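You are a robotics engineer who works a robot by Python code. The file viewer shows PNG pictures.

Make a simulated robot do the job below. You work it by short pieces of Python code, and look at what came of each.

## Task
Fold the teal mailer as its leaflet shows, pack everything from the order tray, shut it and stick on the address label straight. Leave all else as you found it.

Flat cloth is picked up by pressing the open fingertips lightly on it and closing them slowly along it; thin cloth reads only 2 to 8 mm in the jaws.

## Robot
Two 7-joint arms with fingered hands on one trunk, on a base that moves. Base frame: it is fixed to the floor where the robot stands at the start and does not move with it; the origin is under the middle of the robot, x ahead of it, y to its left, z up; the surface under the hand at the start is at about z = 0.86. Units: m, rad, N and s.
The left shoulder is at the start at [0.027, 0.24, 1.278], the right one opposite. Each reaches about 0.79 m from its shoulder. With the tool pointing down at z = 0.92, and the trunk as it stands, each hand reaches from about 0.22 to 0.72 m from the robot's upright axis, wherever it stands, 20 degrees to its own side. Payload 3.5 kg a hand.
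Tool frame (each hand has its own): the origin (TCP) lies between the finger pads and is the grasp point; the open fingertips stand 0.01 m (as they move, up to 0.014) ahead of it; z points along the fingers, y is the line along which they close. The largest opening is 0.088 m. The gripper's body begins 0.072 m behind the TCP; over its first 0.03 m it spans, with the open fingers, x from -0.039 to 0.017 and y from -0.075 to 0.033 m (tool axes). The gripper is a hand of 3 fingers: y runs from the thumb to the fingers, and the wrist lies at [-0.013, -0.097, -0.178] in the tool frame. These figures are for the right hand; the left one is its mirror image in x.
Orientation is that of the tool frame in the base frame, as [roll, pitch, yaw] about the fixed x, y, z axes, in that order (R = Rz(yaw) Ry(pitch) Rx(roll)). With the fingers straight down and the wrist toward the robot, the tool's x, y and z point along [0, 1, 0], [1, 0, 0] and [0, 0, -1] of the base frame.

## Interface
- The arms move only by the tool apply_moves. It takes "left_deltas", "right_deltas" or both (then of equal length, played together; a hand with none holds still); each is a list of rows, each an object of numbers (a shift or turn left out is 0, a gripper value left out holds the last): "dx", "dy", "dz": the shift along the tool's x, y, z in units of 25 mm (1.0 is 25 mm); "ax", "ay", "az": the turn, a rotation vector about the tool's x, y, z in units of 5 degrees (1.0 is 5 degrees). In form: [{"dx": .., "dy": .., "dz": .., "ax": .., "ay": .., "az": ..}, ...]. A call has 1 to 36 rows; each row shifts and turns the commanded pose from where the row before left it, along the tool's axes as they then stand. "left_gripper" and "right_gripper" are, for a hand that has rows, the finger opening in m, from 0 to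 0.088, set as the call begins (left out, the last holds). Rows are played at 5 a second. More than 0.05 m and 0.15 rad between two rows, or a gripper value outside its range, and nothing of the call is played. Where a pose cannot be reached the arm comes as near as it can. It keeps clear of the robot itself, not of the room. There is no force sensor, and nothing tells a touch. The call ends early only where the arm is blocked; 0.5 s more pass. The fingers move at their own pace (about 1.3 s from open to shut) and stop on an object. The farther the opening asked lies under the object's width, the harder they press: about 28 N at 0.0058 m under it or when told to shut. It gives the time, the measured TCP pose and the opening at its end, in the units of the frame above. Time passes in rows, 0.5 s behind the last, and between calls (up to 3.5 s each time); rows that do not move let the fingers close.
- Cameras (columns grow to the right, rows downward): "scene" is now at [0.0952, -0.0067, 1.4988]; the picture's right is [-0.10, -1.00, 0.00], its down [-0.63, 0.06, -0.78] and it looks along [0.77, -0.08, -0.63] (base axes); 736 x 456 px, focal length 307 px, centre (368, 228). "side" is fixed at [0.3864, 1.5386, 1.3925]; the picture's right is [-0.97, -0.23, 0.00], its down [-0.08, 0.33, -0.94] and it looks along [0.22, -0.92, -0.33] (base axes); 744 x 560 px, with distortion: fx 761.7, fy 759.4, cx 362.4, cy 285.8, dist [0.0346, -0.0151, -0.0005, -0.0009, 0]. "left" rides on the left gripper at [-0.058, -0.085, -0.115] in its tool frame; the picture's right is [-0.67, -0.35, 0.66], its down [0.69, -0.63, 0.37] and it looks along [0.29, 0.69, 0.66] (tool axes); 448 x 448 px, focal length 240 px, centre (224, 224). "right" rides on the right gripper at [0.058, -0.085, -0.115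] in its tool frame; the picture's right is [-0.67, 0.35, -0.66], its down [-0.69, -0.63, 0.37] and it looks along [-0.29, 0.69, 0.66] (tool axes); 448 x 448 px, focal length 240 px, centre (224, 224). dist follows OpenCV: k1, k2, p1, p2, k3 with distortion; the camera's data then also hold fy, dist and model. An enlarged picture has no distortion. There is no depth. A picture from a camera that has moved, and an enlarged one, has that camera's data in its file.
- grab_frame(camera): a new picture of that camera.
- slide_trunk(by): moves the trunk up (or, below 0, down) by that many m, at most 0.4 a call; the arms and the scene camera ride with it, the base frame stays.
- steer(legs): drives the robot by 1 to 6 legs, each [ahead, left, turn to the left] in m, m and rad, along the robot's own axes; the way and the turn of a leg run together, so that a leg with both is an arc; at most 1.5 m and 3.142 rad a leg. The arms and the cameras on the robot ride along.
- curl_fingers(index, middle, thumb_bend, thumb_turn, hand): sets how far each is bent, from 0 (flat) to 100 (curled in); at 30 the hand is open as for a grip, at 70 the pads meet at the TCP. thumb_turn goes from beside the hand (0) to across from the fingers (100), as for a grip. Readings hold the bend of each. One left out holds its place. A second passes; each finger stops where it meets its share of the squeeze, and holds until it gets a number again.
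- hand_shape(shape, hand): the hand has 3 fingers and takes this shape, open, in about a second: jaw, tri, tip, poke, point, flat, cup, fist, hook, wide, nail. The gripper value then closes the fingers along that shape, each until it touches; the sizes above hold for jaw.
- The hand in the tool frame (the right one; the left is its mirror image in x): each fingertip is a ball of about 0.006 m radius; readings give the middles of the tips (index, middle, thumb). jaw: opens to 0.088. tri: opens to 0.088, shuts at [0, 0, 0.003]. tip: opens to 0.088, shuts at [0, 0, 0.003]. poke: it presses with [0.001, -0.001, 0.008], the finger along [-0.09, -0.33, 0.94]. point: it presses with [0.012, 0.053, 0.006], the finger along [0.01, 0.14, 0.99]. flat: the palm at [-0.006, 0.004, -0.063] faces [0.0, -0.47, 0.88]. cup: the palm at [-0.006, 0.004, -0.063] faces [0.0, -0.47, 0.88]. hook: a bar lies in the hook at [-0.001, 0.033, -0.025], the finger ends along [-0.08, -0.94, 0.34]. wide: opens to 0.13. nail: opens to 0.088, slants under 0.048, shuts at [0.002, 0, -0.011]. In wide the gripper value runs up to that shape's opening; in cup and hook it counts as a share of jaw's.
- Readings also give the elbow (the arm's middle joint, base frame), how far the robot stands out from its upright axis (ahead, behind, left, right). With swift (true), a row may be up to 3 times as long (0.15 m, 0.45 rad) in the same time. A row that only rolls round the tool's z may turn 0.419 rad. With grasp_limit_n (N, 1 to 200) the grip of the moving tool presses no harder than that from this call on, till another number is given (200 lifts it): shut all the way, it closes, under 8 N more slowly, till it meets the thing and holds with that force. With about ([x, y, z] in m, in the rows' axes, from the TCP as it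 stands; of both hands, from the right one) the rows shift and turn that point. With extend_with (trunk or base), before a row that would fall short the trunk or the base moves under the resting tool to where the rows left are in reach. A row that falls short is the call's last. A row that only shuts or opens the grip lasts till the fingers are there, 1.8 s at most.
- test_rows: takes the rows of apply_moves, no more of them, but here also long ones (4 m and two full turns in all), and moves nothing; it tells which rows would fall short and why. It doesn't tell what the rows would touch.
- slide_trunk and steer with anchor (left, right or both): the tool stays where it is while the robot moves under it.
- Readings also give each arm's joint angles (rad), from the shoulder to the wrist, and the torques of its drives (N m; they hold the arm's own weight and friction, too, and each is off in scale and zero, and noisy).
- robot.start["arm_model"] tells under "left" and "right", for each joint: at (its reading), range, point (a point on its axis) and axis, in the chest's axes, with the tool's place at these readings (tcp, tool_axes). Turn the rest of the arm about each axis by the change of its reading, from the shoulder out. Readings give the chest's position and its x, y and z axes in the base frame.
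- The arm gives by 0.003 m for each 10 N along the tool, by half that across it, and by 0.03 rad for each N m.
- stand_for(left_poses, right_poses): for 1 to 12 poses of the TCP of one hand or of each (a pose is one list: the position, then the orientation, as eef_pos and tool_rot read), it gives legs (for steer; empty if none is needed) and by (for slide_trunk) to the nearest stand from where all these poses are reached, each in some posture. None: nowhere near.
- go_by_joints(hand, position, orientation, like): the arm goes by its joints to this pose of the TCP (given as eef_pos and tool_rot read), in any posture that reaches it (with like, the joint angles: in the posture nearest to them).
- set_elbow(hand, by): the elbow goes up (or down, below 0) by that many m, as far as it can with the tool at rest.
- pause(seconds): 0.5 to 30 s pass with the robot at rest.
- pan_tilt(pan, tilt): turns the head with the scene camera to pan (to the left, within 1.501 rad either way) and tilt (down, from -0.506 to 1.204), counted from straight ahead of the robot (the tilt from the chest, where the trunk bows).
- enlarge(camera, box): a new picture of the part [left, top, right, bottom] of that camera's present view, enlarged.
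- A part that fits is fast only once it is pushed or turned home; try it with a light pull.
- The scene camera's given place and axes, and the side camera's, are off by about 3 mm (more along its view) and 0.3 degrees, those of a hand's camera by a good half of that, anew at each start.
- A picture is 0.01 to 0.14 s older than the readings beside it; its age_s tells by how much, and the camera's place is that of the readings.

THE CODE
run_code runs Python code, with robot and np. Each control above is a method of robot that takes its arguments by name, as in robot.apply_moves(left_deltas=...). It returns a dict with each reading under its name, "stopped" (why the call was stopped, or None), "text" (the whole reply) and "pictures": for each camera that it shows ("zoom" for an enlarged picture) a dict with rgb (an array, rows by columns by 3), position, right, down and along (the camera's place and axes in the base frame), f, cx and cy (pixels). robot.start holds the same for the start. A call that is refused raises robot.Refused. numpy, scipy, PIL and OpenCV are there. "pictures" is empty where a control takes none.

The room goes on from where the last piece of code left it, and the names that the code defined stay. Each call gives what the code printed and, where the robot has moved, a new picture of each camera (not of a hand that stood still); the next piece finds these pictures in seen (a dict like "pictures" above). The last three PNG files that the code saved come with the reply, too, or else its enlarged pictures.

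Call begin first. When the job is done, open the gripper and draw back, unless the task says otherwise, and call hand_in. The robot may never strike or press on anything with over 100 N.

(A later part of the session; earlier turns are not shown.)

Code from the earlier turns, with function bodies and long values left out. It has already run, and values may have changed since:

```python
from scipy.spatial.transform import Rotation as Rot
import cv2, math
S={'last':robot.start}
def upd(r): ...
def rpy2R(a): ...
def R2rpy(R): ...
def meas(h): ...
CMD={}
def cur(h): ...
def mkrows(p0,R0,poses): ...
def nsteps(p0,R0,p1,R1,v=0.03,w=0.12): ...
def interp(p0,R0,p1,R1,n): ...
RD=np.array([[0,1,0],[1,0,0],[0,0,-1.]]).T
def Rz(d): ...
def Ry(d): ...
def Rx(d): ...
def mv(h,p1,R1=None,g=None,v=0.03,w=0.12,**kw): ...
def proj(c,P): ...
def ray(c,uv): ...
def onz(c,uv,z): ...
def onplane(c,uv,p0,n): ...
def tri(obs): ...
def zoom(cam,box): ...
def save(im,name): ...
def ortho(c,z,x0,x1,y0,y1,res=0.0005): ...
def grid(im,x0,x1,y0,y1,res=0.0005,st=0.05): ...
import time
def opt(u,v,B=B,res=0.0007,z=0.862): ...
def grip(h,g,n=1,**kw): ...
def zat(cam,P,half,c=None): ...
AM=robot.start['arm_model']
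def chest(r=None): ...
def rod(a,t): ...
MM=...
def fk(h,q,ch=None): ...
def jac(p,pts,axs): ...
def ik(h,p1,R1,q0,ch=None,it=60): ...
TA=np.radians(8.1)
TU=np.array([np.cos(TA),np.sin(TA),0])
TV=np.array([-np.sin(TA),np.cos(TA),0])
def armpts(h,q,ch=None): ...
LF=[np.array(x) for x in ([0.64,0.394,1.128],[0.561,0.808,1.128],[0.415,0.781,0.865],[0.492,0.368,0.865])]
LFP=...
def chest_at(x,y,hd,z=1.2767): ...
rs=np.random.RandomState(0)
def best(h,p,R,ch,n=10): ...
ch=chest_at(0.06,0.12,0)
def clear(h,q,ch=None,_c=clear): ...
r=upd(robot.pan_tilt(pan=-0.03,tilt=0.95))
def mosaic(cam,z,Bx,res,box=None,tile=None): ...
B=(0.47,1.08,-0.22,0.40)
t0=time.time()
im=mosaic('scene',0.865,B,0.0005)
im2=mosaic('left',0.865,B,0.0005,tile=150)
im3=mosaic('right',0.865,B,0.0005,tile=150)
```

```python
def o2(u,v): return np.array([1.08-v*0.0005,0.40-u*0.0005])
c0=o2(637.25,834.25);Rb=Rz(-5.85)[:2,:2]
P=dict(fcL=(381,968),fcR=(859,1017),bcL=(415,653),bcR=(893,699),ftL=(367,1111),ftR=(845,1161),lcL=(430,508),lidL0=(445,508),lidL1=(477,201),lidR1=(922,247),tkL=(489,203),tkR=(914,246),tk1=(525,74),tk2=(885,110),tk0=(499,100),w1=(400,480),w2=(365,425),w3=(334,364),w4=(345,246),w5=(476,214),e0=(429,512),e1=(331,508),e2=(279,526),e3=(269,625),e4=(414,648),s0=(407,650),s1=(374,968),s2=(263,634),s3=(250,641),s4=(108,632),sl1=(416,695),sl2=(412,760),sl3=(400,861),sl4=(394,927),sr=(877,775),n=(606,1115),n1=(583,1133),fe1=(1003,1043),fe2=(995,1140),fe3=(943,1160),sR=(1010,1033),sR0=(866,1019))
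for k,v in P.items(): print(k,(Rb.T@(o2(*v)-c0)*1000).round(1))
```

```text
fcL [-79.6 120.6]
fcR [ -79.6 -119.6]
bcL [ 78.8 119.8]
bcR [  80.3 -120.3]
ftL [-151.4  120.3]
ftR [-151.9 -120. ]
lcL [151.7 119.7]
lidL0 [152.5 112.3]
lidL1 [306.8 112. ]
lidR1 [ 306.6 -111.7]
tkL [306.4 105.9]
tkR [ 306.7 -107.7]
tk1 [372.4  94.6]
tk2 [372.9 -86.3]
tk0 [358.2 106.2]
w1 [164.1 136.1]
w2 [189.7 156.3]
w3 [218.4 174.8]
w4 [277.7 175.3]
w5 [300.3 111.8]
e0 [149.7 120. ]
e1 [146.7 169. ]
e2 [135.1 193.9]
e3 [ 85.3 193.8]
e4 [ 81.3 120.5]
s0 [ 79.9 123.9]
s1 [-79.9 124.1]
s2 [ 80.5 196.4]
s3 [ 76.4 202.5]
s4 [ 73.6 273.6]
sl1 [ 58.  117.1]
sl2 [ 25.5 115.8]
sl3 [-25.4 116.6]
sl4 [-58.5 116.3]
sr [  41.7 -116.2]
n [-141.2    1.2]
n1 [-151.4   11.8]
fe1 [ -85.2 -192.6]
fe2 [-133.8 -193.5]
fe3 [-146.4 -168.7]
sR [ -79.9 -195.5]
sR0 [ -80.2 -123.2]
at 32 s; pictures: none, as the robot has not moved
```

```python
BOX=dict(x=0.6625,y=0.0815,yaw=-5.9,z=0.865)
ANG=dict(F=0,B=0,FL=0,FR=0,BL=0,BR=0,SL=0,SR=0,ML=0,MR=0,IL=0,IR=0,LID=0,WL=0,WR=0,T=0)
def T4(R=np.eye(3),t=(0,0,0)):
    M=np.eye(4);M[:3,:3]=R;M[:3,3]=t;return M
def hinge(p,ax,deg,dz=-1.5):
    p=np.array([p[0],p[1],dz]);R=Rot.from_rotvec(np.array(ax,float)*np.radians(deg)).as_matrix();return T4(R,p-R@p)
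def frames(A):
    F={'base':np.eye(4)}
    F['F']=hinge((-79.7,0),(0,1,0),A['F']);F['B']=hinge((79.7,0),(0,-1,0),A['B'])
    F['LID']=F['B']@hinge((151.9,0),(0,-1,0),A['LID']);F['T']=F['LID']@hinge((306.6,0),(0,-1,0),A['T'])
    for s,n in ((1,'L'),(-1,'R')):
        ax=(s,0,0)
        F['F'+n]=F['F']@hinge((0,s*120.2),ax,A['F'+n]);F['B'+n]=F['B']@hinge((0,s*120.2),ax,A['B'+n])
        F['S'+n]=hinge((0,s*123.7),ax,A['S'+n]);F['M'+n]=F['S'+n]@hinge((0,s*196),ax,A['M'+n]);F['I'+n]=F['M'+n]@hinge((0,s*202.5),ax,A['I'+n])
        F['W'+n]=F['LID']@hinge((0,s*112),ax,A['W'+n])
    return F
POLY={'base':[(-79.7,-123.7),(-79.7,123.7),(79.7,123.7),(79.7,-123.7)],
 'F':[(-79.7,-120.2),(-79.7,120.2),(-151.7,120.2),(-151.7,11),(-144,8),(-141,0),(-144,-8),(-151.7,-11),(-151.7,-120.2)],
 'B':[(79.7,-120.2),(79.7,120.2),(151.9,120.2),(151.9,-120.2)],
 'LID':[(151.9,-112),(151.9,112),(306.6,112),(306.6,-112)],
 'T':[(306.6,-106.7),(306.6,106.7),(358,106.7),(368,102),(372.6,92),(372.6,-92),(368,-102),(358,-106.7)]}
for s,n in ((1,'L'),(-1,'R')):
    ear=[(81.5,120.2),(81.5,190.5),(85,193.7),(134.5,193.7),(146.5,169),(149.7,120.2)]
    POLY['B'+n]=[(x,s*y) for x,y in ear];POLY['F'+n]=[(-x,s*y) for x,y in ear]
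    POLY['S'+n]=[(-80,s*123.7),(-80,s*196),(80,s*196),(80,s*123.7)]
    POLY['M'+n]=[(-76.3,s*196),(-76.3,s*202.5),(76.3,s*202.5),(76.3,s*196)]
    POLY['I'+n]=[(-76.3,s*202.5),(-74,s*273.6),(-57,s*273.6),(-56,s*276.5),(-28,s*276.5),(-27,s*273.6),(27,s*273.6),(28,s*276.5),(56,s*276.5),(57,s*273.6),(74,s*273.6),(76.3,s*202.5)]
    POLY['W'+n]=[(x,s*y) for x,y in [(153,112),(156,124),(164,136),(190,157),(218.4,175),(277.7,175),(300.3,112)]]
SLOTS=[[(sx*25.5,sy*114.3),(sx*58.3,sy*114.3),(sx*58.3,sy*118.6),(sx*25.5,sy*118.6)] for sx in (1,-1) for sy in (1,-1)]
def bw(P,Bx=None):
    Bx=Bx or BOX;P=np.array(P,float)/1000
    R=Rz(Bx['yaw'])@Ry(Bx.get('pitch',0))@Rx(Bx.get('roll',0))
    return P@R.T+np.array([Bx['x'],Bx['y'],Bx['z']])
def wb(P,Bx=None):
    Bx=Bx or BOX;R=Rz(Bx['yaw'])@Ry(Bx.get('pitch',0))@Rx(Bx.get('roll',0))
    return (np.array(P)-np.array([Bx['x'],Bx['y'],Bx['z']]))@R*1000
def ppt(name,xy,A=None,dz=0):
    M=frames(A or ANG)[name];xy=np.atleast_2d(np.array(xy,float))
    return (np.c_[xy,np.full(len(xy),dz),np.ones(len(xy))]@M.T)[:,:3]
def overlay(c,A=None,Bx=None,names=None,col=(255,255,0),gain=1.0):
    im=np.clip(c['rgb'].astype(float)*gain,0,255).astype(np.uint8).copy()
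    for n,pl in list(POLY.items())+[('base',s) for s in SLOTS]:
        if names and n not in names: continue
        W=bw(ppt(n,pl,A),Bx)
        if ((W-c['position'])@c['along']).min()<0.02: continue
        uv=proj(c,W);cv2.polylines(im,[np.round(uv*8).astype(np.int32)],True,col,1,cv2.LINE_AA,3)
    return im
def sync(h=None):
    for k in ([h] if h else ['left','right']): CMD[k]=meas(k)
sync()
class Halt(Exception): pass
def play(L=None,R=None,gl=None,gr=None,chunk=5,guard=True,**kw):
    n=max(len(L or []),len(R or []))
    P={h:(list(p)+[p[-1]]*(n-len(p))) for h,p in (('left',L),('right',R)) if p}
    g={'left':gl,'right':gr}
    for i in range(0,n,chunk):
        a={}
        for h in P:
            a[h+'_deltas']=mkrows(*CMD[h],P[h][i:i+chunk])
            if i==0 and g[h] is not None: a[h+'_gripper']=g[h]
        r=upd(robot.apply_moves(**a,**kw))
        for h in P: CMD[h]=(np.array(P[h][i:i+chunk][-1][0],float),P[h][i:i+chunk][-1][1])
        odd=[l for l in r['text'].split('\n') if 'out of reach' in l or 'short' in l or 'commanded' in l or 'not played' in l]
        if r['stopped'] or odd:
            print(odd);sync();raise Halt('stopped/short')
        if guard:
            for h in P:
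                c=clear(h,r[h+'_joint angles'])
                if min(c['wall'],c['leaf'],c['shelf'],c['back'])<S.get('margin',0.035): print(h,c);raise Halt('clearance')
    return r
def path(h,wps,v=0.025,w=0.1):
    p,R=CMD[h];out=[]
    for p1,R1 in wps:
        R1=R if R1 is None else R1;p1=np.array(p1,float)
        out+=interp(p,R,p1,R1,nsteps(p,R,p1,R1,v,w));p,R=p1,R1
    return out
def st(*hs):
    r=S['last']
    for h in hs or ('left','right'):
        p,R=meas(h);pc,Rc=CMD[h];c=clear(h,r[h+'_joint angles'])
        print(h,'box',wb(p).round(1),'m-cmd',((p-pc)*1000).round(1),'rot',np.degrees(Rot.from_matrix(R@Rc.T).as_rotvec()).round(1),'w',r[h+'_width'],r[h+'_bend'],'tips',wb(p+np.array(r[h+'_fingertips'])@R.T).round(1).tolist(),'wall',c['wall'],'leaf',c['leaf'])
def go(h,p,R=None,g=None,v=0.025,w=0.1,**kw):
    P=path(h,[(p,R)],v,w)
    return play(**{'L' if h=='left' else 'R':P,'gl' if h=='left' else 'gr':g},**kw)
def Rb(yaw=0,pitch=0,roll=0):
    # pitch>0: fingers swing forward (away from the wrist side); roll>0: fingers swing to the hand's left
    return Rz(BOX['yaw']+yaw)@Ry(-pitch)@Rx(roll)@RD
play(L=path('left',[(bw([0,85,60]),Rb(-25))]),R=path('right',[(bw([0,-70,60]),Rb(20))]),gl=0.06,gr=0.06,chunk=2)
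st();print(S['last']['text'])
```

```text
left box [ 4.4 84.5 59.3] m-cmd [ 4.4 -0.9 -0.7] rot [ 0.2 -0.   0.2] w 0.0597 [43.0, 43.0, 42.0, 99.0] tips [[35.1, 65.2, 56.2], [40.3, 78.0, 55.9], [-29.3, 99.5, 56.2]] wall 0.381 leaf 0.093
right box [  1.9 -70.4  60. ] m-cmd [ 1.9 -0.6  0. ] rot [-0.2 -0.   0. ] w 0.0633 [43.0, 43.0, 41.0, 99.0] tips [[34.7, -53.3, 55.7], [39.3, -66.0, 57.1], [-32.5, -82.8, 56.8]] wall 0.049 leaf 0.312
time: 37.0
left_eef_pos: [0.6756, 0.1651, 0.9243]
left_tool_rot: [-3.14, -0.004, 1.035]
left_width: 0.0597
left_shape: jaw
left_bend: [43.0, 43.0, 42.0, 99.0]
left_fingertips: [[-0.0047, 0.036, 0.003], [0.0091, 0.0353, 0.0034], [-0.0005, -0.0369, 0.0032]]
left_joint angles: [0.757, 0.258, -0.494, 1.253, 0.897, -1.309, 0.428]
left_joint torques: [12.57, 2.21, 3.28, 4.0, -0.04, 0.33, 0.11]
left_elbow: [0.3498, 0.3744, 1.0777]
right_eef_pos: [0.6572, 0.0113, 0.925]
right_tool_rot: [-3.141, 0.003, 1.817]
right_width: 0.0633
right_shape: jaw
right_bend: [43.0, 43.0, 41.0, 99.0]
right_fingertips: [[0.0049, 0.0366, 0.0043], [-0.0087, 0.0366, 0.0029], [0.0001, -0.0366, 0.0032]]
right_joint angles: [0.709, 0.333, -0.6, 1.419, 0.764, -1.414, 0.906]
right_joint torques: [11.05, 2.65, 1.76, 3.51, -0.25, 0.32, 0.01]
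right_elbow: [0.336, -0.1981, 1.068]
left joints allow a turn about the tool's z of: [1.047, -1.745]
right joints allow a turn about the tool's z of: [1.745, -1.396]
trunk travel left (down, up): [-0.352, 0.102]
robot x, y, heading: [0.0997, 0.0993, 0.003]
stands out: [0.637, 0.256, 0.348, 0.372]
chest position: [0.0803, 0.0978, 1.2785]
chest axes: [[0.9995, -0.0001, -0.0319], [0.0001, 1.0, 0.0], [0.0319, 0.0, 0.9995]]
head pan, tilt: [-0.028, 0.951]
at 37 s; pictures: scene, right, left, side
```

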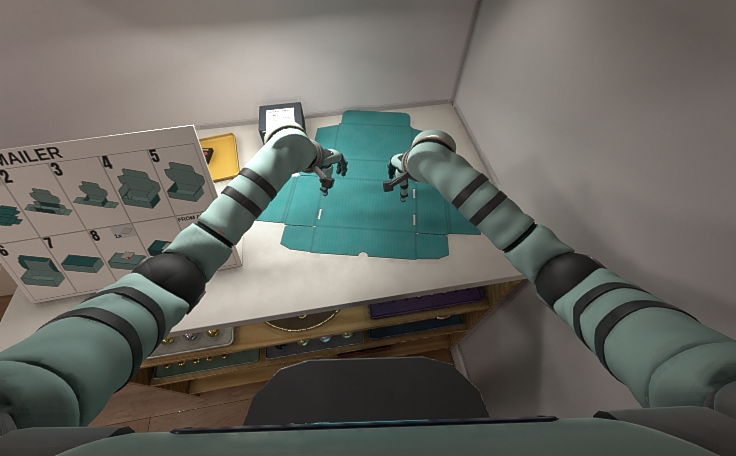

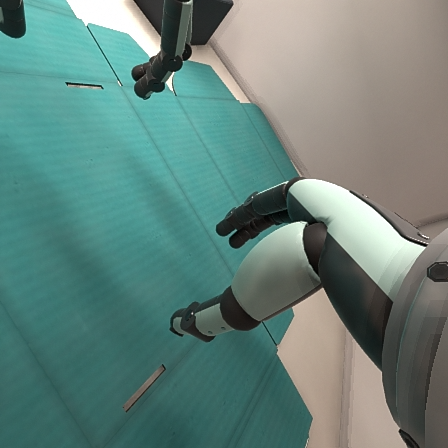

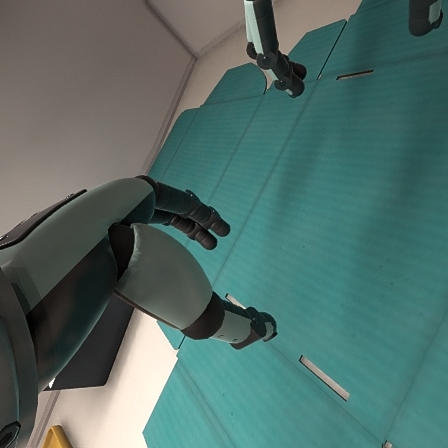

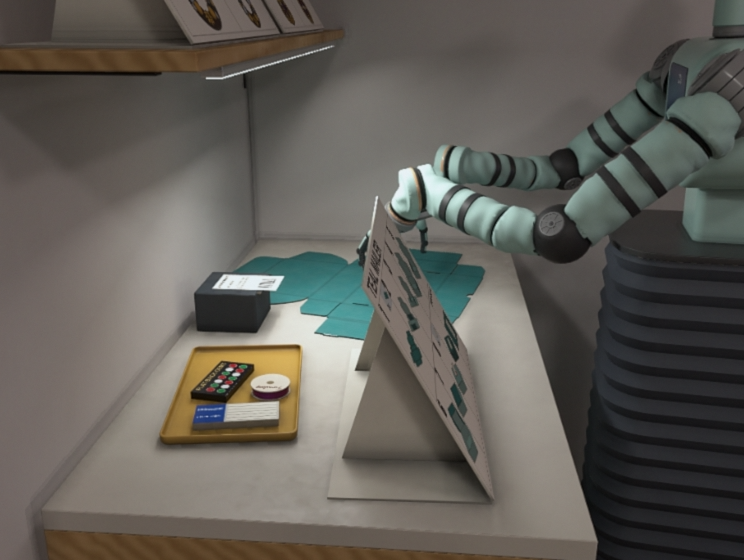

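```python
r=upd(robot.steer(legs=[[0.0,0.05,0.0]],anchor='both'));sync();st();print(r['robot x, y, heading'])
play(L=path('left',[(bw([0,80,18]),Rb(-25))]),R=path('right',[(bw([0,-65,18]),Rb(20))]),chunk=2)
st()
for z in (14,12,10,8,6,4):
    r=play(L=path('left',[(bw([0,80,z]),None)]),R=path('right',[(bw([0,-65,z]),None)]))
    print(z);st();print('   ',r['left_joint torques'],r['right_joint torques'])
    if min((meas(h)[0]-CMD[h][0])[2] for h in CMD)>0.002: break
```

```text
left box [ 5.1 83.6 59.5] m-cmd [0. 0. 0.] rot [0. 0. 0.] w 0.0597 [43.0, 43.0, 42.0, 99.0] tips [[35.9, 64.3, 56.4], [41.0, 77.1, 56.1], [-28.6, 98.6, 56.4]] wall 0.38 leaf 0.09
right box [  2.5 -70.2  58.9] m-cmd [0. 0. 0.] rot [0. 0. 0.] w 0.0633 [43.0, 43.0, 41.0, 99.0] tips [[35.2, -53.1, 54.6], [39.9, -65.9, 56.0], [-31.9, -82.6, 55.7]] wall 0.066 leaf 0.313
[0.0948, 0.1482, -0.002]
left box [-0.5 80.8 18. ] m-cmd [-0.4  0.8  0. ] rot [-0.  -0.   0.2] w 0.0597 [43.0, 43.0, 42.0, 99.0] tips [[30.2, 61.4, 15.0], [35.4, 74.2, 14.6], [-34.2, 95.8, 14.8]] wall 0.379 leaf 0.08
right box [ -0.8 -64.   19.2] m-cmd [-0.7  1.1  1.2] rot [-0.1  0.   0. ] w 0.0633 [43.0, 43.0, 41.0, 99.0] tips [[31.9, -46.9, 14.9], [36.5, -59.7, 16.3], [-35.2, -76.5, 16.0]] wall 0.077 leaf 0.303
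14
left box [ 0.1 79.7 14. ] m-cmd [ 0.1 -0.3  0. ] rot [-0.  -0.   0.2] w 0.0597 [43.0, 43.0, 42.0, 99.0] tips [[30.8, 60.4, 11.0], [36.0, 73.2, 10.6], [-33.6, 94.8, 10.8]] wall 0.38 leaf 0.079
right box [ -0.4 -64.7  15.2] m-cmd [-0.3  0.4  1.2] rot [-0.1  0.   0. ] w 0.0633 [43.0, 43.0, 41.0, 99.0] tips [[32.4, -47.6, 10.9], [37.0, -60.3, 12.3], [-34.8, -77.1, 12.0]] wall 0.078 leaf 0.302
    [13.84, 0.3, 3.15, 3.62, 0.03, 0.36, 0.12] [10.67, 3.23, 1.76, 3.72, -0.26, 0.3, 0.07]
12
left box [-0.7 81.3 11.9] m-cmd [-0.5  1.3 -0.1] rot [-0.  -0.   0.2] w 0.0597 [43.0, 43.0, 42.0, 99.0] tips [[30.1, 61.9, 8.9], [35.2, 74.7, 8.5], [-34.4, 96.3, 8.7]] wall 0.379 leaf 0.079
right box [ -0.1 -64.2  12.6] m-cmd [-0.   0.9  0.6] rot [-0.2 -0.   0. ] w 0.0633 [43.0, 43.0, 41.0, 99.0] tips [[32.6, -47.0, 8.3], [37.3, -59.8, 9.7], [-34.5, -76.6, 9.4]] wall 0.078 leaf 0.302
    [12.66, 0.55, 3.46, 3.91, -0.01, 0.19, 0.09] [10.8, 3.45, 1.83, 3.74, -0.23, 0.32, 0.06]
10
left box [-1.4 80.8 10.5] m-cmd [-1.3  0.9  0.5] rot [-0.1  0.   0.2] w 0.0597 [43.0, 43.0, 42.0, 99.0] tips [[29.3, 61.4, 7.5], [34.4, 74.2, 7.1], [-35.1, 95.8, 7.3]] wall 0.379 leaf 0.079
right box [ -2.3 -63.6  11.3] m-cmd [-2.1  1.7  1.3] rot [-0.1  0.   0. ] w 0.0633 [43.0, 43.0, 41.0, 99.0] tips [[30.4, -46.4, 7.0], [35.1, -59.2, 8.4], [-36.7, -76.0, 8.1]] wall 0.078 leaf 0.302
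    [12.71, 0.47, 3.04, 4.31, -0.01, 0.23, 0.07] [10.98, 3.62, 1.82, 3.63, -0.21, 0.27, 0.03]
8
left box [ 0.2 80.7  8.1] m-cmd [0.3 0.7 0.1] rot [-0.  -0.   0.2] w 0.0597 [43.0, 43.0, 42.0, 99.0] tips [[30.9, 61.4, 5.1], [36.1, 74.2, 4.7], [-33.5, 95.8, 4.9]] wall 0.38 leaf 0.078
right box [ -0.8 -64.1   8. ] m-cmd [-0.7  1.   0. ] rot [-0.1  0.   0. ] w 0.0633 [43.0, 43.0, 41.0, 99.0] tips [[31.9, -47.0, 3.7], [36.6, -59.8, 5.1], [-35.2, -76.6, 4.8]] wall 0.079 leaf 0.302
    [12.5, 0.8, 3.25, 4.23, -0.04, 0.28, 0.13] [10.38, 3.73, 1.77, 3.74, -0.26, 0.29, 0.06]
6
left box [-0.5 80.3  8. ] m-cmd [-0.4  0.3  2. ] rot [-0.1 -0.1  0.2] w 0.0595 [43.0, 43.0, 42.0, 99.0] tips [[30.3, 60.9, 5.1], [35.4, 73.7, 4.7], [-34.2, 95.3, 4.7]] wall 0.38 leaf 0.079
right box [ -0.  -63.8   9.5] m-cmd [0.1 1.2 3.5] rot [-0.2 -0.1  0. ] w 0.0633 [43.0, 43.0, 41.0, 99.0] tips [[32.7, -46.7, 5.2], [37.3, -59.5, 6.6], [-34.5, -76.3, 6.3]] wall 0.08 leaf 0.301
    [12.29, 0.45, 2.28, 3.09, 0.2, 0.09, 0.08] [10.67, 1.88, 1.37, 3.26, -0.18, 0.33, 0.07]
at 43 s; pictures: scene, right, left, side
```

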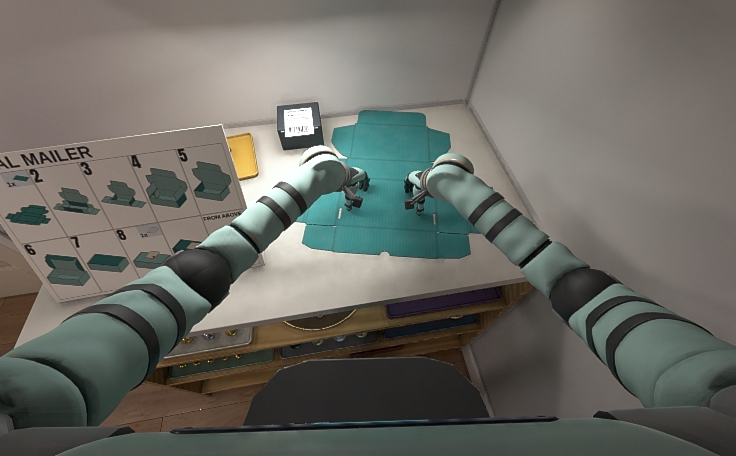

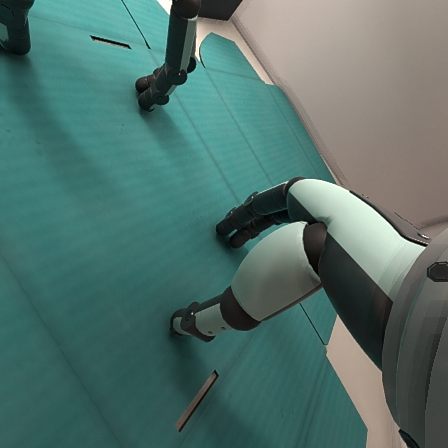

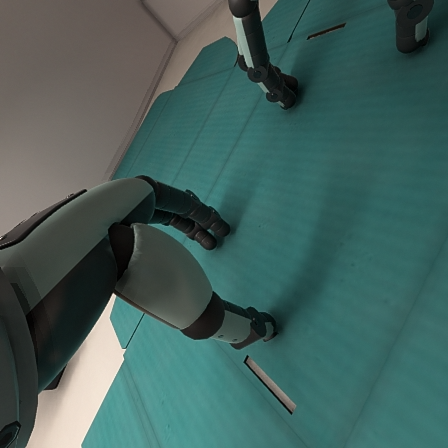

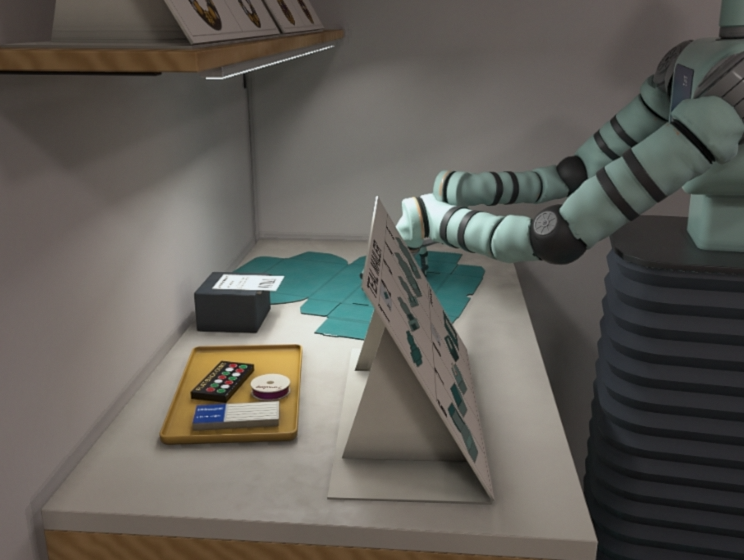

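```python
BOX['z']=0.8635
def slide_box(hs,x,y,yaw,n=10):
    B0=dict(BOX);P={}
    for h in hs:
        p,R=CMD[h];pb=wb(p);P[h]=[]
        for k in range(1,n+1):
            t=k/n;Bk=dict(B0,x=B0['x']+(x-B0['x'])*t,y=B0['y']+(y-B0['y'])*t,yaw=B0['yaw']+(yaw-B0['yaw'])*t)
            P[h].append((bw(pb,Bk),Rz(Bk['yaw']-B0['yaw'])@R))
    BOX.update(x=x,y=y,yaw=yaw)
    return play(L=P.get('left'),R=P.get('right'),chunk=4)
slide_box(['left','right'],0.60,0.072,0,n=12)
st()
z=zoom('scene',[230,110,560,315]);save(overlay(z),'a.png')
```

```text
left box [-0.8 81.3 10.4] m-cmd [-0.8  1.3  2.9] rot [-0.2 -0.3 -0.1] w 0.061 [43.0, 42.0, 42.0, 99.0] tips [[29.8, 61.8, 7.6], [37.0, 75.3, 6.5], [-34.3, 96.7, 7.1]] wall 0.385 leaf 0.112
right box [ -0.3 -64.1   9.1] m-cmd [-0.3  0.9  1.6] rot [ 0.1  0.1 -0.2] w 0.0584 [43.0, 43.0, 43.0, 99.0] tips [[32.5, -46.8, 6.1], [36.4, -60.3, 6.1], [-35.3, -76.1, 7.1]] wall 0.051 leaf 0.322
at 47 s; pictures: scene, right, left, side, a.png
```

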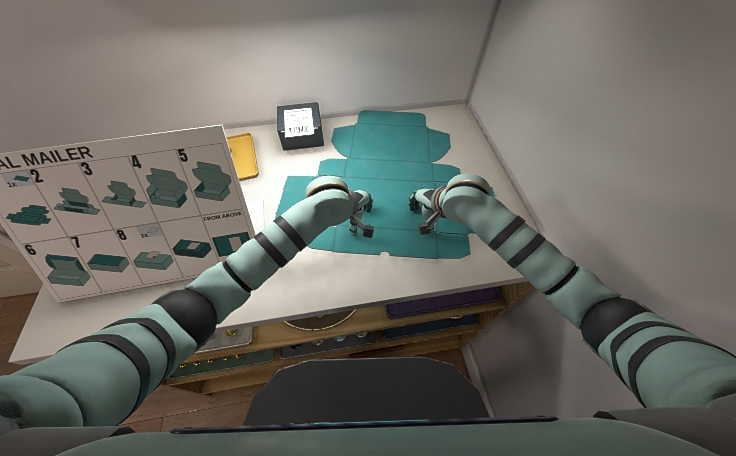

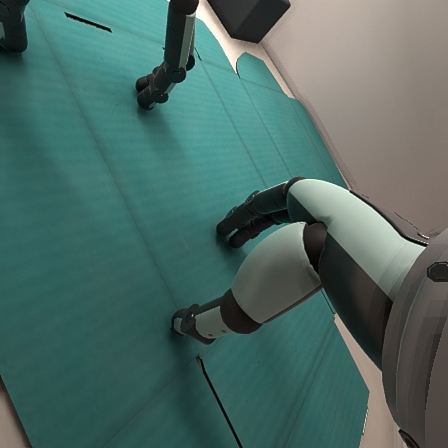

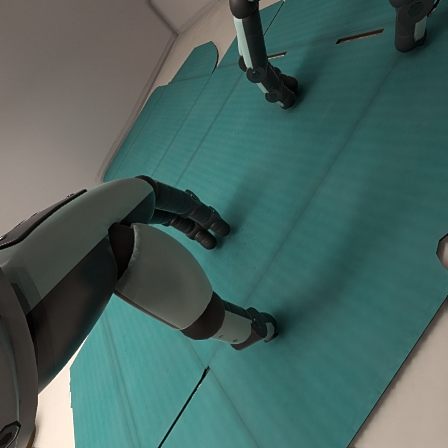

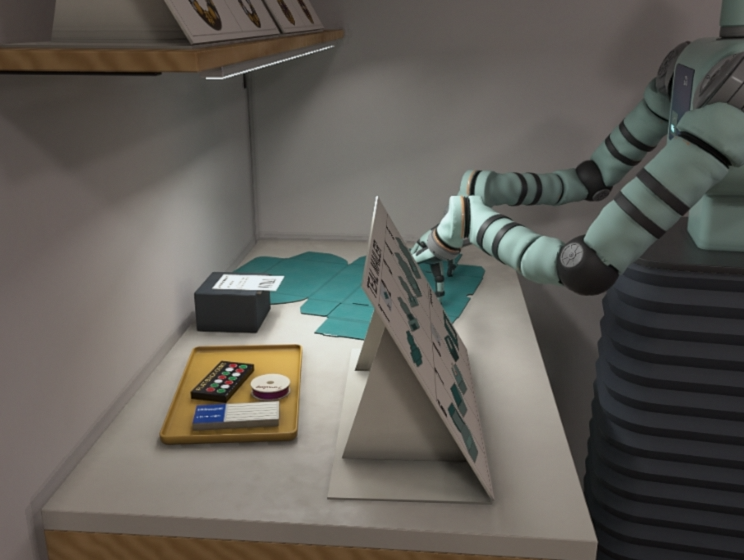

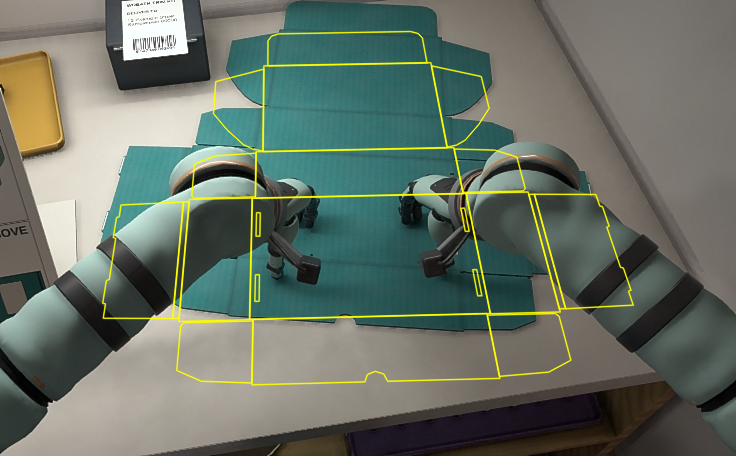

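```python
play(L=path('left',[(CMD['left'][0]+[0,0,0.02],None)]),R=path('right',[(CMD['right'][0]+[0,0,0.02],None)]))
BOX.update(x=0.6625,y=0.0815,yaw=-5.9)
za=zat('left',meas('left')[0]+meas('left')[1]@[0,-0.036,0],45)
zb=zat('left',meas('right')[0],90)
for h in ('left','right'): upd(robot.hand_shape(shape='wide',hand=h))
play(L=path('left',[(bw([0,80,25]),Rb(-25))]),R=path('right',[(bw([0,-65,25]),Rb(20))]),gl=0.11,gr=0.11)
st();print(S['last']['left_fingertips'])
zc=zat('left',meas('left')[0]+meas('left')[1]@[0,-0.06,0],45)
zd=zat('left',meas('right')[0],100)
save(np.vstack([np.hstack([za['rgb'],zb['rgb']]),np.hstack([zc['rgb'],zd['rgb']])]),'a.png')
```

```text
left box [ 0.6 81.3 25.4] m-cmd [0.8 1.2 0.4] rot [ 0.2 -0.1  0. ] w 0.1111 [25.0, 23.0, 0.0, 100.0] tips [[50.7, 52.5, 29.1], [59.1, 63.7, 28.5], [-55.2, 107.4, 30.2]] wall 0.378 leaf 0.081
right box [ -0.6 -64.1  26.3] m-cmd [-0.5  1.   1.3] rot [-0.  0.  0.] w 0.111 [25.0, 24.0, 0.0, 100.0] tips [[52.7, -40.2, 28.9], [58.7, -51.7, 29.5], [-57.4, -84.4, 31.4]] wall 0.076 leaf 0.303
[[-0.005, 0.0575, -0.0037], [0.0087, 0.0604, -0.0031], [0.0001, -0.0616, -0.0048]]
at 51 s; pictures: scene, right, left, side, a.png
```

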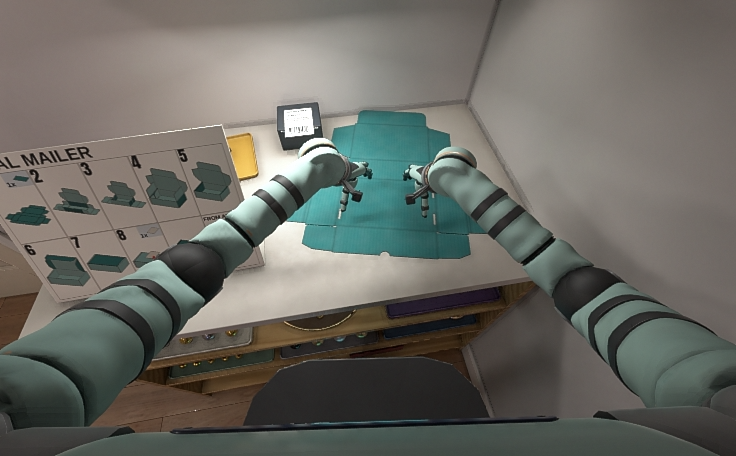

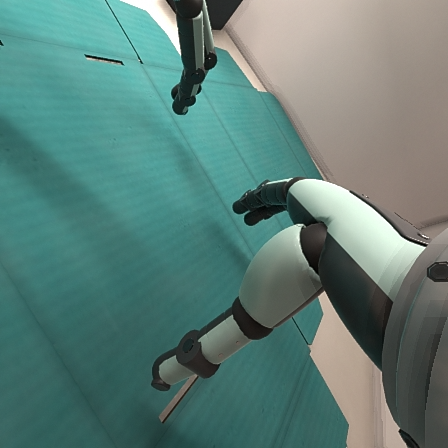

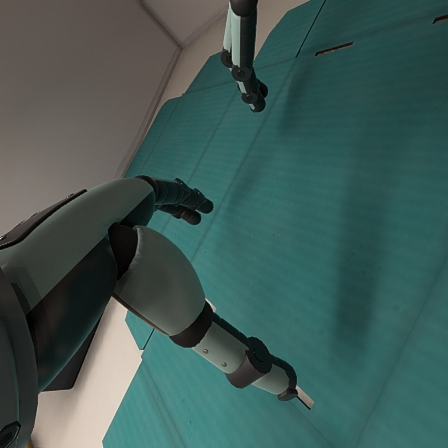

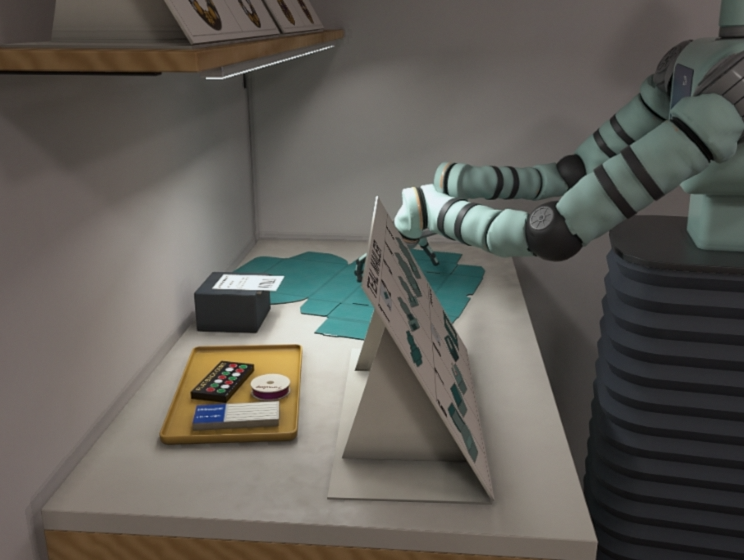

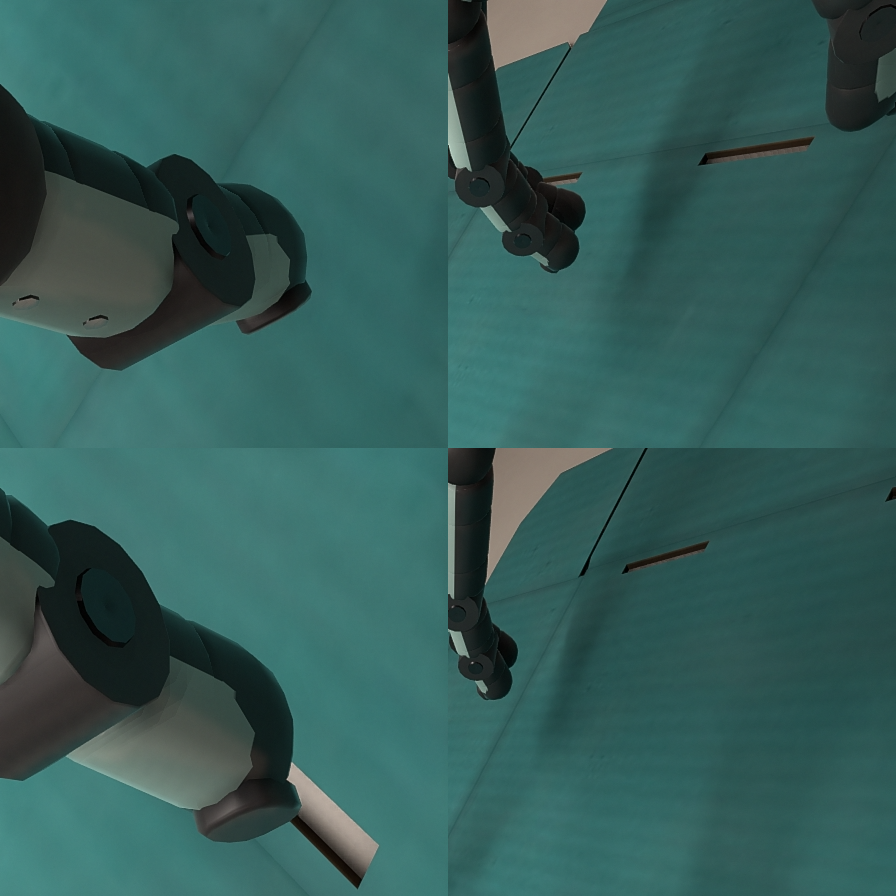

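```python
for z in (6,4,2,0,-2):
    r=play(L=path('left',[(bw([0,75,z]),None)]),R=path('right',[(bw([0,-65,z]),None)]))
    print(z);st();print('   ',r['left_joint torques'],r['right_joint torques'])
    if z<=0 and min((meas(h)[0]-CMD[h][0])[2] for h in CMD)>0.002: break
z0=zoom('scene',[230,110,560,315])
slide_box(['left','right'],0.6475,0.080,-4.5,n=5)
st()
z=zoom('scene',[230,110,560,315]);save(overlay(z),'a.png')
```

```text
6
left box [-0.3 77.1  7.5] m-cmd [-0.1  2.1  1.5] rot [ 0.2 -0.1  0. ] w 0.1097 [23.0, 23.0, 0.0, 100.0] tips [[51.6, 47.8, 12.7], [58.9, 60.1, 10.7], [-56.1, 103.2, 12.3]] wall 0.374 leaf 0.081
right box [ -2.4 -65.5   7.9] m-cmd [-2.4 -0.2  1.9] rot [0.  0.  0.1] w 0.109 [22.0, 23.0, 0.0, 100.0] tips [[53.8, -39.0, 12.2], [58.3, -53.2, 11.3], [-59.2, -85.8, 13.0]] wall 0.079 leaf 0.302
    [12.62, 1.23, 3.33, 3.75, -0.11, 0.26, 0.08] [10.45, 3.59, 1.7, 3.82, -0.24, 0.27, 0.06]
4
left box [ 0.5 76.8  3.7] m-cmd [ 0.7  1.7 -0.3] rot [ 0.2 -0.1  0. ] w 0.1087 [22.0, 23.0, 0.0, 100.0] tips [[53.7, 46.1, 7.6], [59.8, 59.7, 6.9], [-55.3, 102.8, 8.5]] wall 0.374 leaf 0.081
right box [ -1.6 -65.3   6.5] m-cmd [-1.6 -0.1  2.5] rot [-0.   0.   0.1] w 0.109 [22.0, 23.0, 0.0, 100.0] tips [[54.6, -38.8, 10.8], [59.1, -53.0, 9.9], [-58.4, -85.6, 11.6]] wall 0.08 leaf 0.302
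    [13.14, 0.98, 3.62, 4.03, -0.03, 0.25, 0.18] [10.39, 3.19, 1.78, 3.75, -0.24, 0.28, 0.06]
2
left box [ 0.4 76.1  2.2] m-cmd [0.5 1.1 0.2] rot [ 0.1 -0.   0.3] w 0.1087 [22.0, 23.0, 0.0, 100.0] tips [[53.6, 45.7, 6.2], [59.7, 59.4, 5.4], [-55.5, 102.0, 7.0]] wall 0.374 leaf 0.081
right box [ -0.6 -64.7   3.2] m-cmd [-0.5  0.4  1.2] rot [-0.  0.  0.] w 0.109 [22.0, 23.0, 0.0, 100.0] tips [[55.7, -38.3, 7.5], [60.1, -52.5, 6.6], [-57.3, -85.0, 8.3]] wall 0.08 leaf 0.302
    [12.86, 0.85, 3.2, 3.59, 0.01, 0.24, 0.14] [11.13, 2.55, 1.64, 3.57, -0.25, 0.3, 0.05]
0
left box [-1.4 75.8  1.8] m-cmd [-1.3  0.9  1.8] rot [-0.  -0.3  0.3] w 0.1091 [22.0, 23.0, 0.0, 100.0] tips [[51.9, 45.4, 6.1], [57.9, 59.0, 5.3], [-57.3, 101.6, 6.3]] wall 0.375 leaf 0.08
right box [ -0.1 -64.3   2.7] m-cmd [-0.   0.8  2.7] rot [ 0. -0.  0.] w 0.1091 [22.0, 22.0, 0.0, 100.0] tips [[56.2, -37.8, 7.0], [60.6, -52.1, 6.1], [-56.9, -84.5, 7.8]] wall 0.082 leaf 0.301
    [11.17, -0.02, 2.48, 2.99, -0.01, 0.14, 0.1] [9.95, 3.48, 1.57, 3.64, -0.24, 0.37, -0.01]
-2
left box [ 0.  75.7  0.6] m-cmd [0.1 0.7 2.6] rot [-0.1 -0.4  0.2] w 0.1094 [22.0, 22.0, 0.0, 100.0] tips [[53.2, 45.3, 5.1], [59.7, 57.1, 4.0], [-55.9, 101.6, 4.9]] wall 0.373 leaf 0.081
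right box [  0.1 -65.6   1.3] m-cmd [ 0.1 -0.6  3.3] rot [-0.1 -0.4  0.2] w 0.1097 [22.0, 23.0, 0.0, 100.0] tips [[56.3, -39.0, 5.9], [60.1, -52.6, 5.4], [-56.6, -86.0, 6.1]] wall 0.081 leaf 0.302
    [9.94, 0.85, 1.97, 2.22, 0.09, -0.13, 0.02] [9.42, 2.85, 1.2, 2.62, -0.22, 0.1, 0.01]
left box [ 1.1 75.3  1. ] m-cmd [1.1 0.2 3. ] rot [-0.1 -0.6  0.1] w 0.1091 [22.0, 22.0, 0.0, 100.0] tips [[54.2, 44.8, 5.6], [60.0, 58.0, 4.8], [-53.7, 100.9, 5.7]] wall 0.376 leaf 0.086
right box [ -0.3 -65.8   2. ] m-cmd [-0.4 -0.8  4. ] rot [ 0.1 -0.7  0.2] w 0.1094 [22.0, 23.0, 0.0, 100.0] tips [[55.8, -39.2, 7.0], [58.6, -53.2, 5.0], [-57.8, -86.4, 6.6]] wall 0.074 leaf 0.306
at 57 s; pictures: scene, right, left, side, a.png
```

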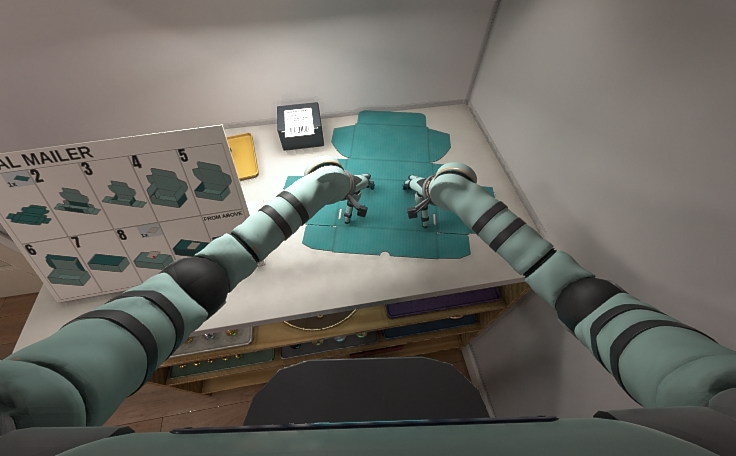

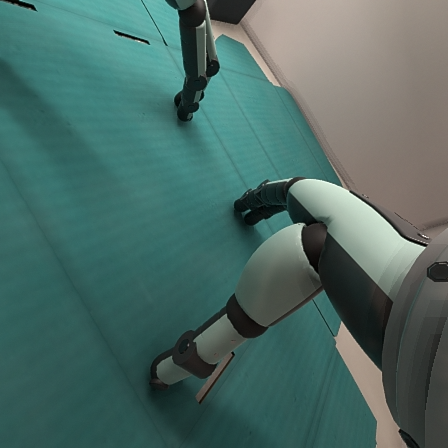

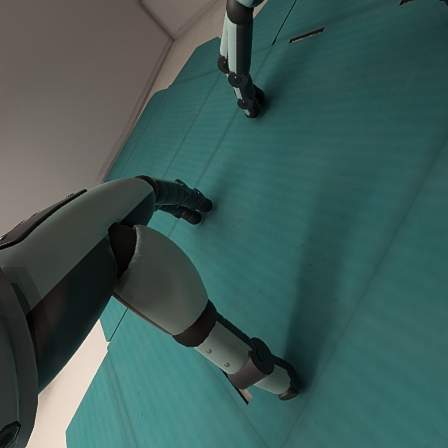

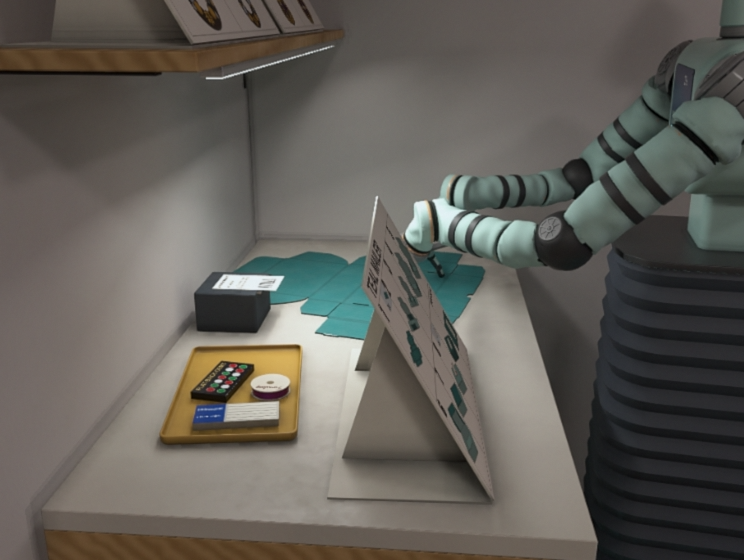

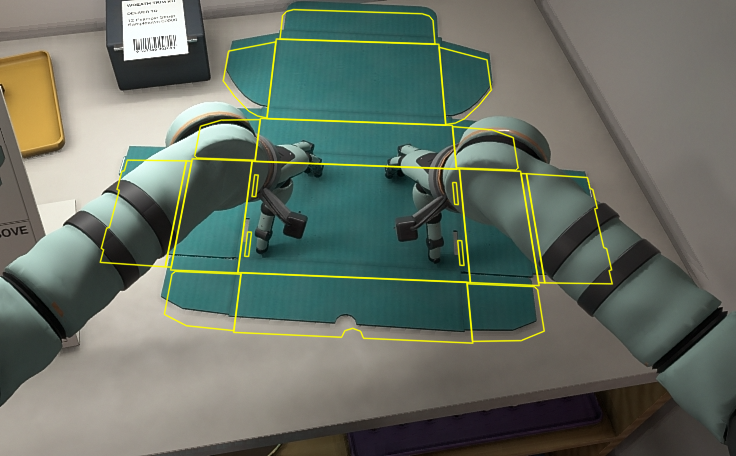

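```python
play(L=path('left',[(CMD['left'][0]+[0,0,0.04],None)]),R=path('right',[(CMD['right'][0]+[0,0,0.03],None)]))
BOX.update(x=0.6625,y=0.0815,yaw=-5.9)
upd(robot.hand_shape(shape='jaw',hand='right'));upd(robot.hand_shape(shape='nail',hand='left'))
play(L=path('left',[(bw([-120,70,45]),Rb(-15))]),R=path('right',[(bw([20,-60,20]),Rb(20))]),gl=0.044,gr=0.06,chunk=3)
play(L=[CMD['left']]*3)
r=upd(robot.curl_fingers(index=5,middle=5,hand='left'))
print(r['left_fingertips'],r['left_bend'])
def tipo(h,i): return np.array(S['last'][h+'_fingertips'][i])
def tip_pose(off,Pb,R): return (bw(Pb)-R@off,R)
OT=tipo('left',2)
play(L=path('left',[tip_pose(OT,[-166,75,14],Rb(-15))]),R=path('right',[(bw([20,-60,6]),None)]),chunk=3)
st()
def look(P,cams=('scene','left','right'),half=(70,70,70),name='a.png',ov=False,gain=1.3,names=None):
    ims=[]
    for cam,hf in zip(cams,half):
        z=zat(cam,bw(P),hf);im=overlay(z,gain=gain,names=names) if ov else np.clip(z['rgb']*gain,0,255).astype(np.uint8)
        S['z_'+cam]=z
        ims.append(cv2.resize(im,(int(im.shape[1]*456/im.shape[0]),456)) if im.shape[0]!=456 and im.shape[0]!=448 else np.pad(im,((0,456-im.shape[0]),(0,0),(0,0))))
    save(np.hstack(ims),name)
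look([-155,75,0],('scene','left'),(70,70),ov=True)
```

```text
[[-0.0082, 0.0569, -0.0069], [0.0081, 0.0184, -0.011], [-0.0001, -0.0271, -0.0105]] [27.0, 70.0, 38.0, 100.0]
left box [-140.7   70.9    4.5] m-cmd [-0.6  2.9  1. ] rot [-0.  -0.4 -0.2] w 0.0878 [8.0, 27.0, 38.0, 100.0] tips [[-72.7, 43.6, 17.6], [-84.8, 64.5, 9.7], [-167.0, 77.9, 14.8]] wall 0.408 leaf 0.148
right box [ 19.7 -58.3   9. ] m-cmd [-0.1  1.7  3. ] rot [ 0.3 -0.2 -0.3] w 0.0589 [43.0, 43.0, 43.0, 99.0] tips [[50.8, -41.3, 7.0], [55.6, -54.3, 6.9], [-15.4, -70.3, 5.7]] wall 0.091 leaf 0.3
at 64 s; pictures: scene, right, left, side, a.png
```

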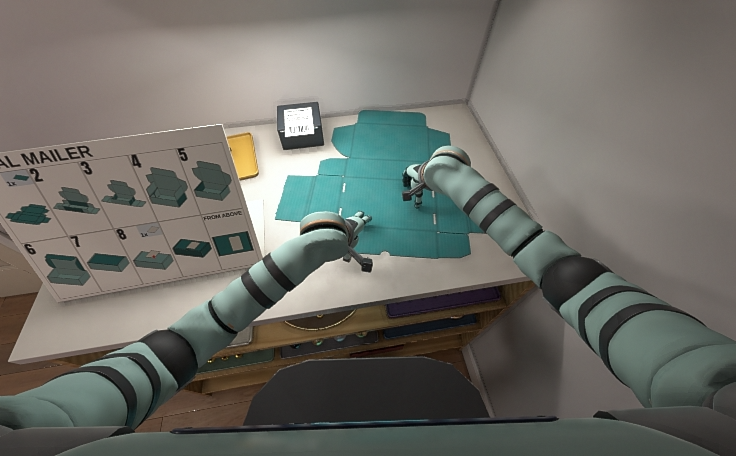

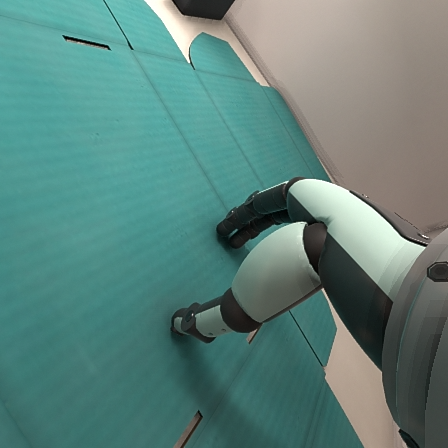

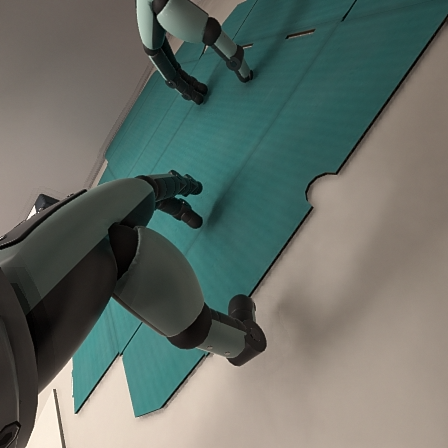

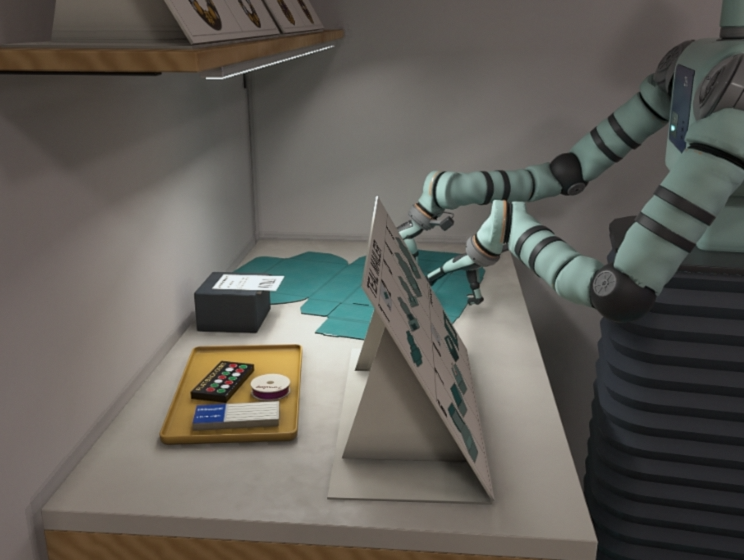

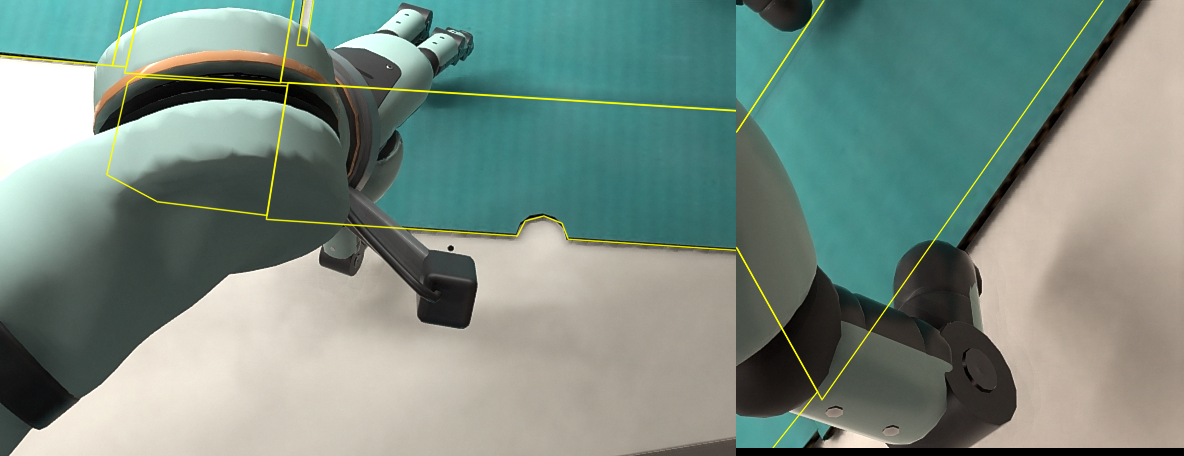

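```python
def curl(h,**kw):
    for i in range(4):
        r=upd(robot.curl_fingers(hand=h,**kw))
        b=dict(zip(('index','middle','thumb_bend','thumb_turn'),r[h+'_bend']))
        if i>0 and r[h+'_bend']==prev: break
        prev=r[h+'_bend']
        if max(abs(b[k]-v) for k,v in kw.items())<=2: break
    return r
r=curl('left',index=0,middle=0);print(r['left_fingertips'],r['left_bend'])
def tipsw(h): 
    p,R=meas(h);return p+np.array(S['last'][h+'_fingertips'])@R.T
def drawtips(im,c,hs=('left','right')):
    for h in hs:
        for t in tipsw(h):
            d=(t-c['position'])@c['along']
            if d<0.02: continue
            u,v=proj(c,t)[0];cv2.circle(im,(int(u*8),int(v*8)),int(8*c['f']*0.006/d),(255,60,60),1,cv2.LINE_AA,3)
    return im
def zim(cam,P,half,ov=True,tips=True,gain=1.4,names=None):
    z=zat(cam,P,half);S['z_'+cam]=z
    im=overlay(z,gain=gain,names=names) if ov else np.clip(z['rgb']*gain,0,255).astype(np.uint8).copy()
    if tips: drawtips(im,z)
    return im
def tile(ims,name='a.png',cols=3):
    rows=[]
    for i in range(0,len(ims),cols):
        rr=ims[i:i+cols];H=max(x.shape[0] for x in rr)
        rows.append(np.hstack([np.pad(x,((0,H-x.shape[0]),(0,2),(0,0))) for x in rr]))
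    W=max(x.shape[1] for x in rows)
    save(np.vstack([np.pad(x,((0,2),(0,W-x.shape[1]),(0,0))) for x in rows]),name)
tl,tr=tipsw('left'),tipsw('right')
tile([zim('left',tl[2],45),zim('left',tl[0],45),zim('left',tr.mean(0),60),zim('right',tr[2],45),zim('right',tr[0],45),zim('right',bw([42,116,0]),60),zim('scene',tr.mean(0),62),zim('scene',tl[0],62)])
```

```text
[[-0.0102, 0.0802, -0.0188], [0.0094, 0.0902, -0.0158], [-0.0001, -0.0271, -0.0105]] [0.0, 0.0, 38.0, 100.0]
at 66 s; pictures: scene, left, side, a.png
```

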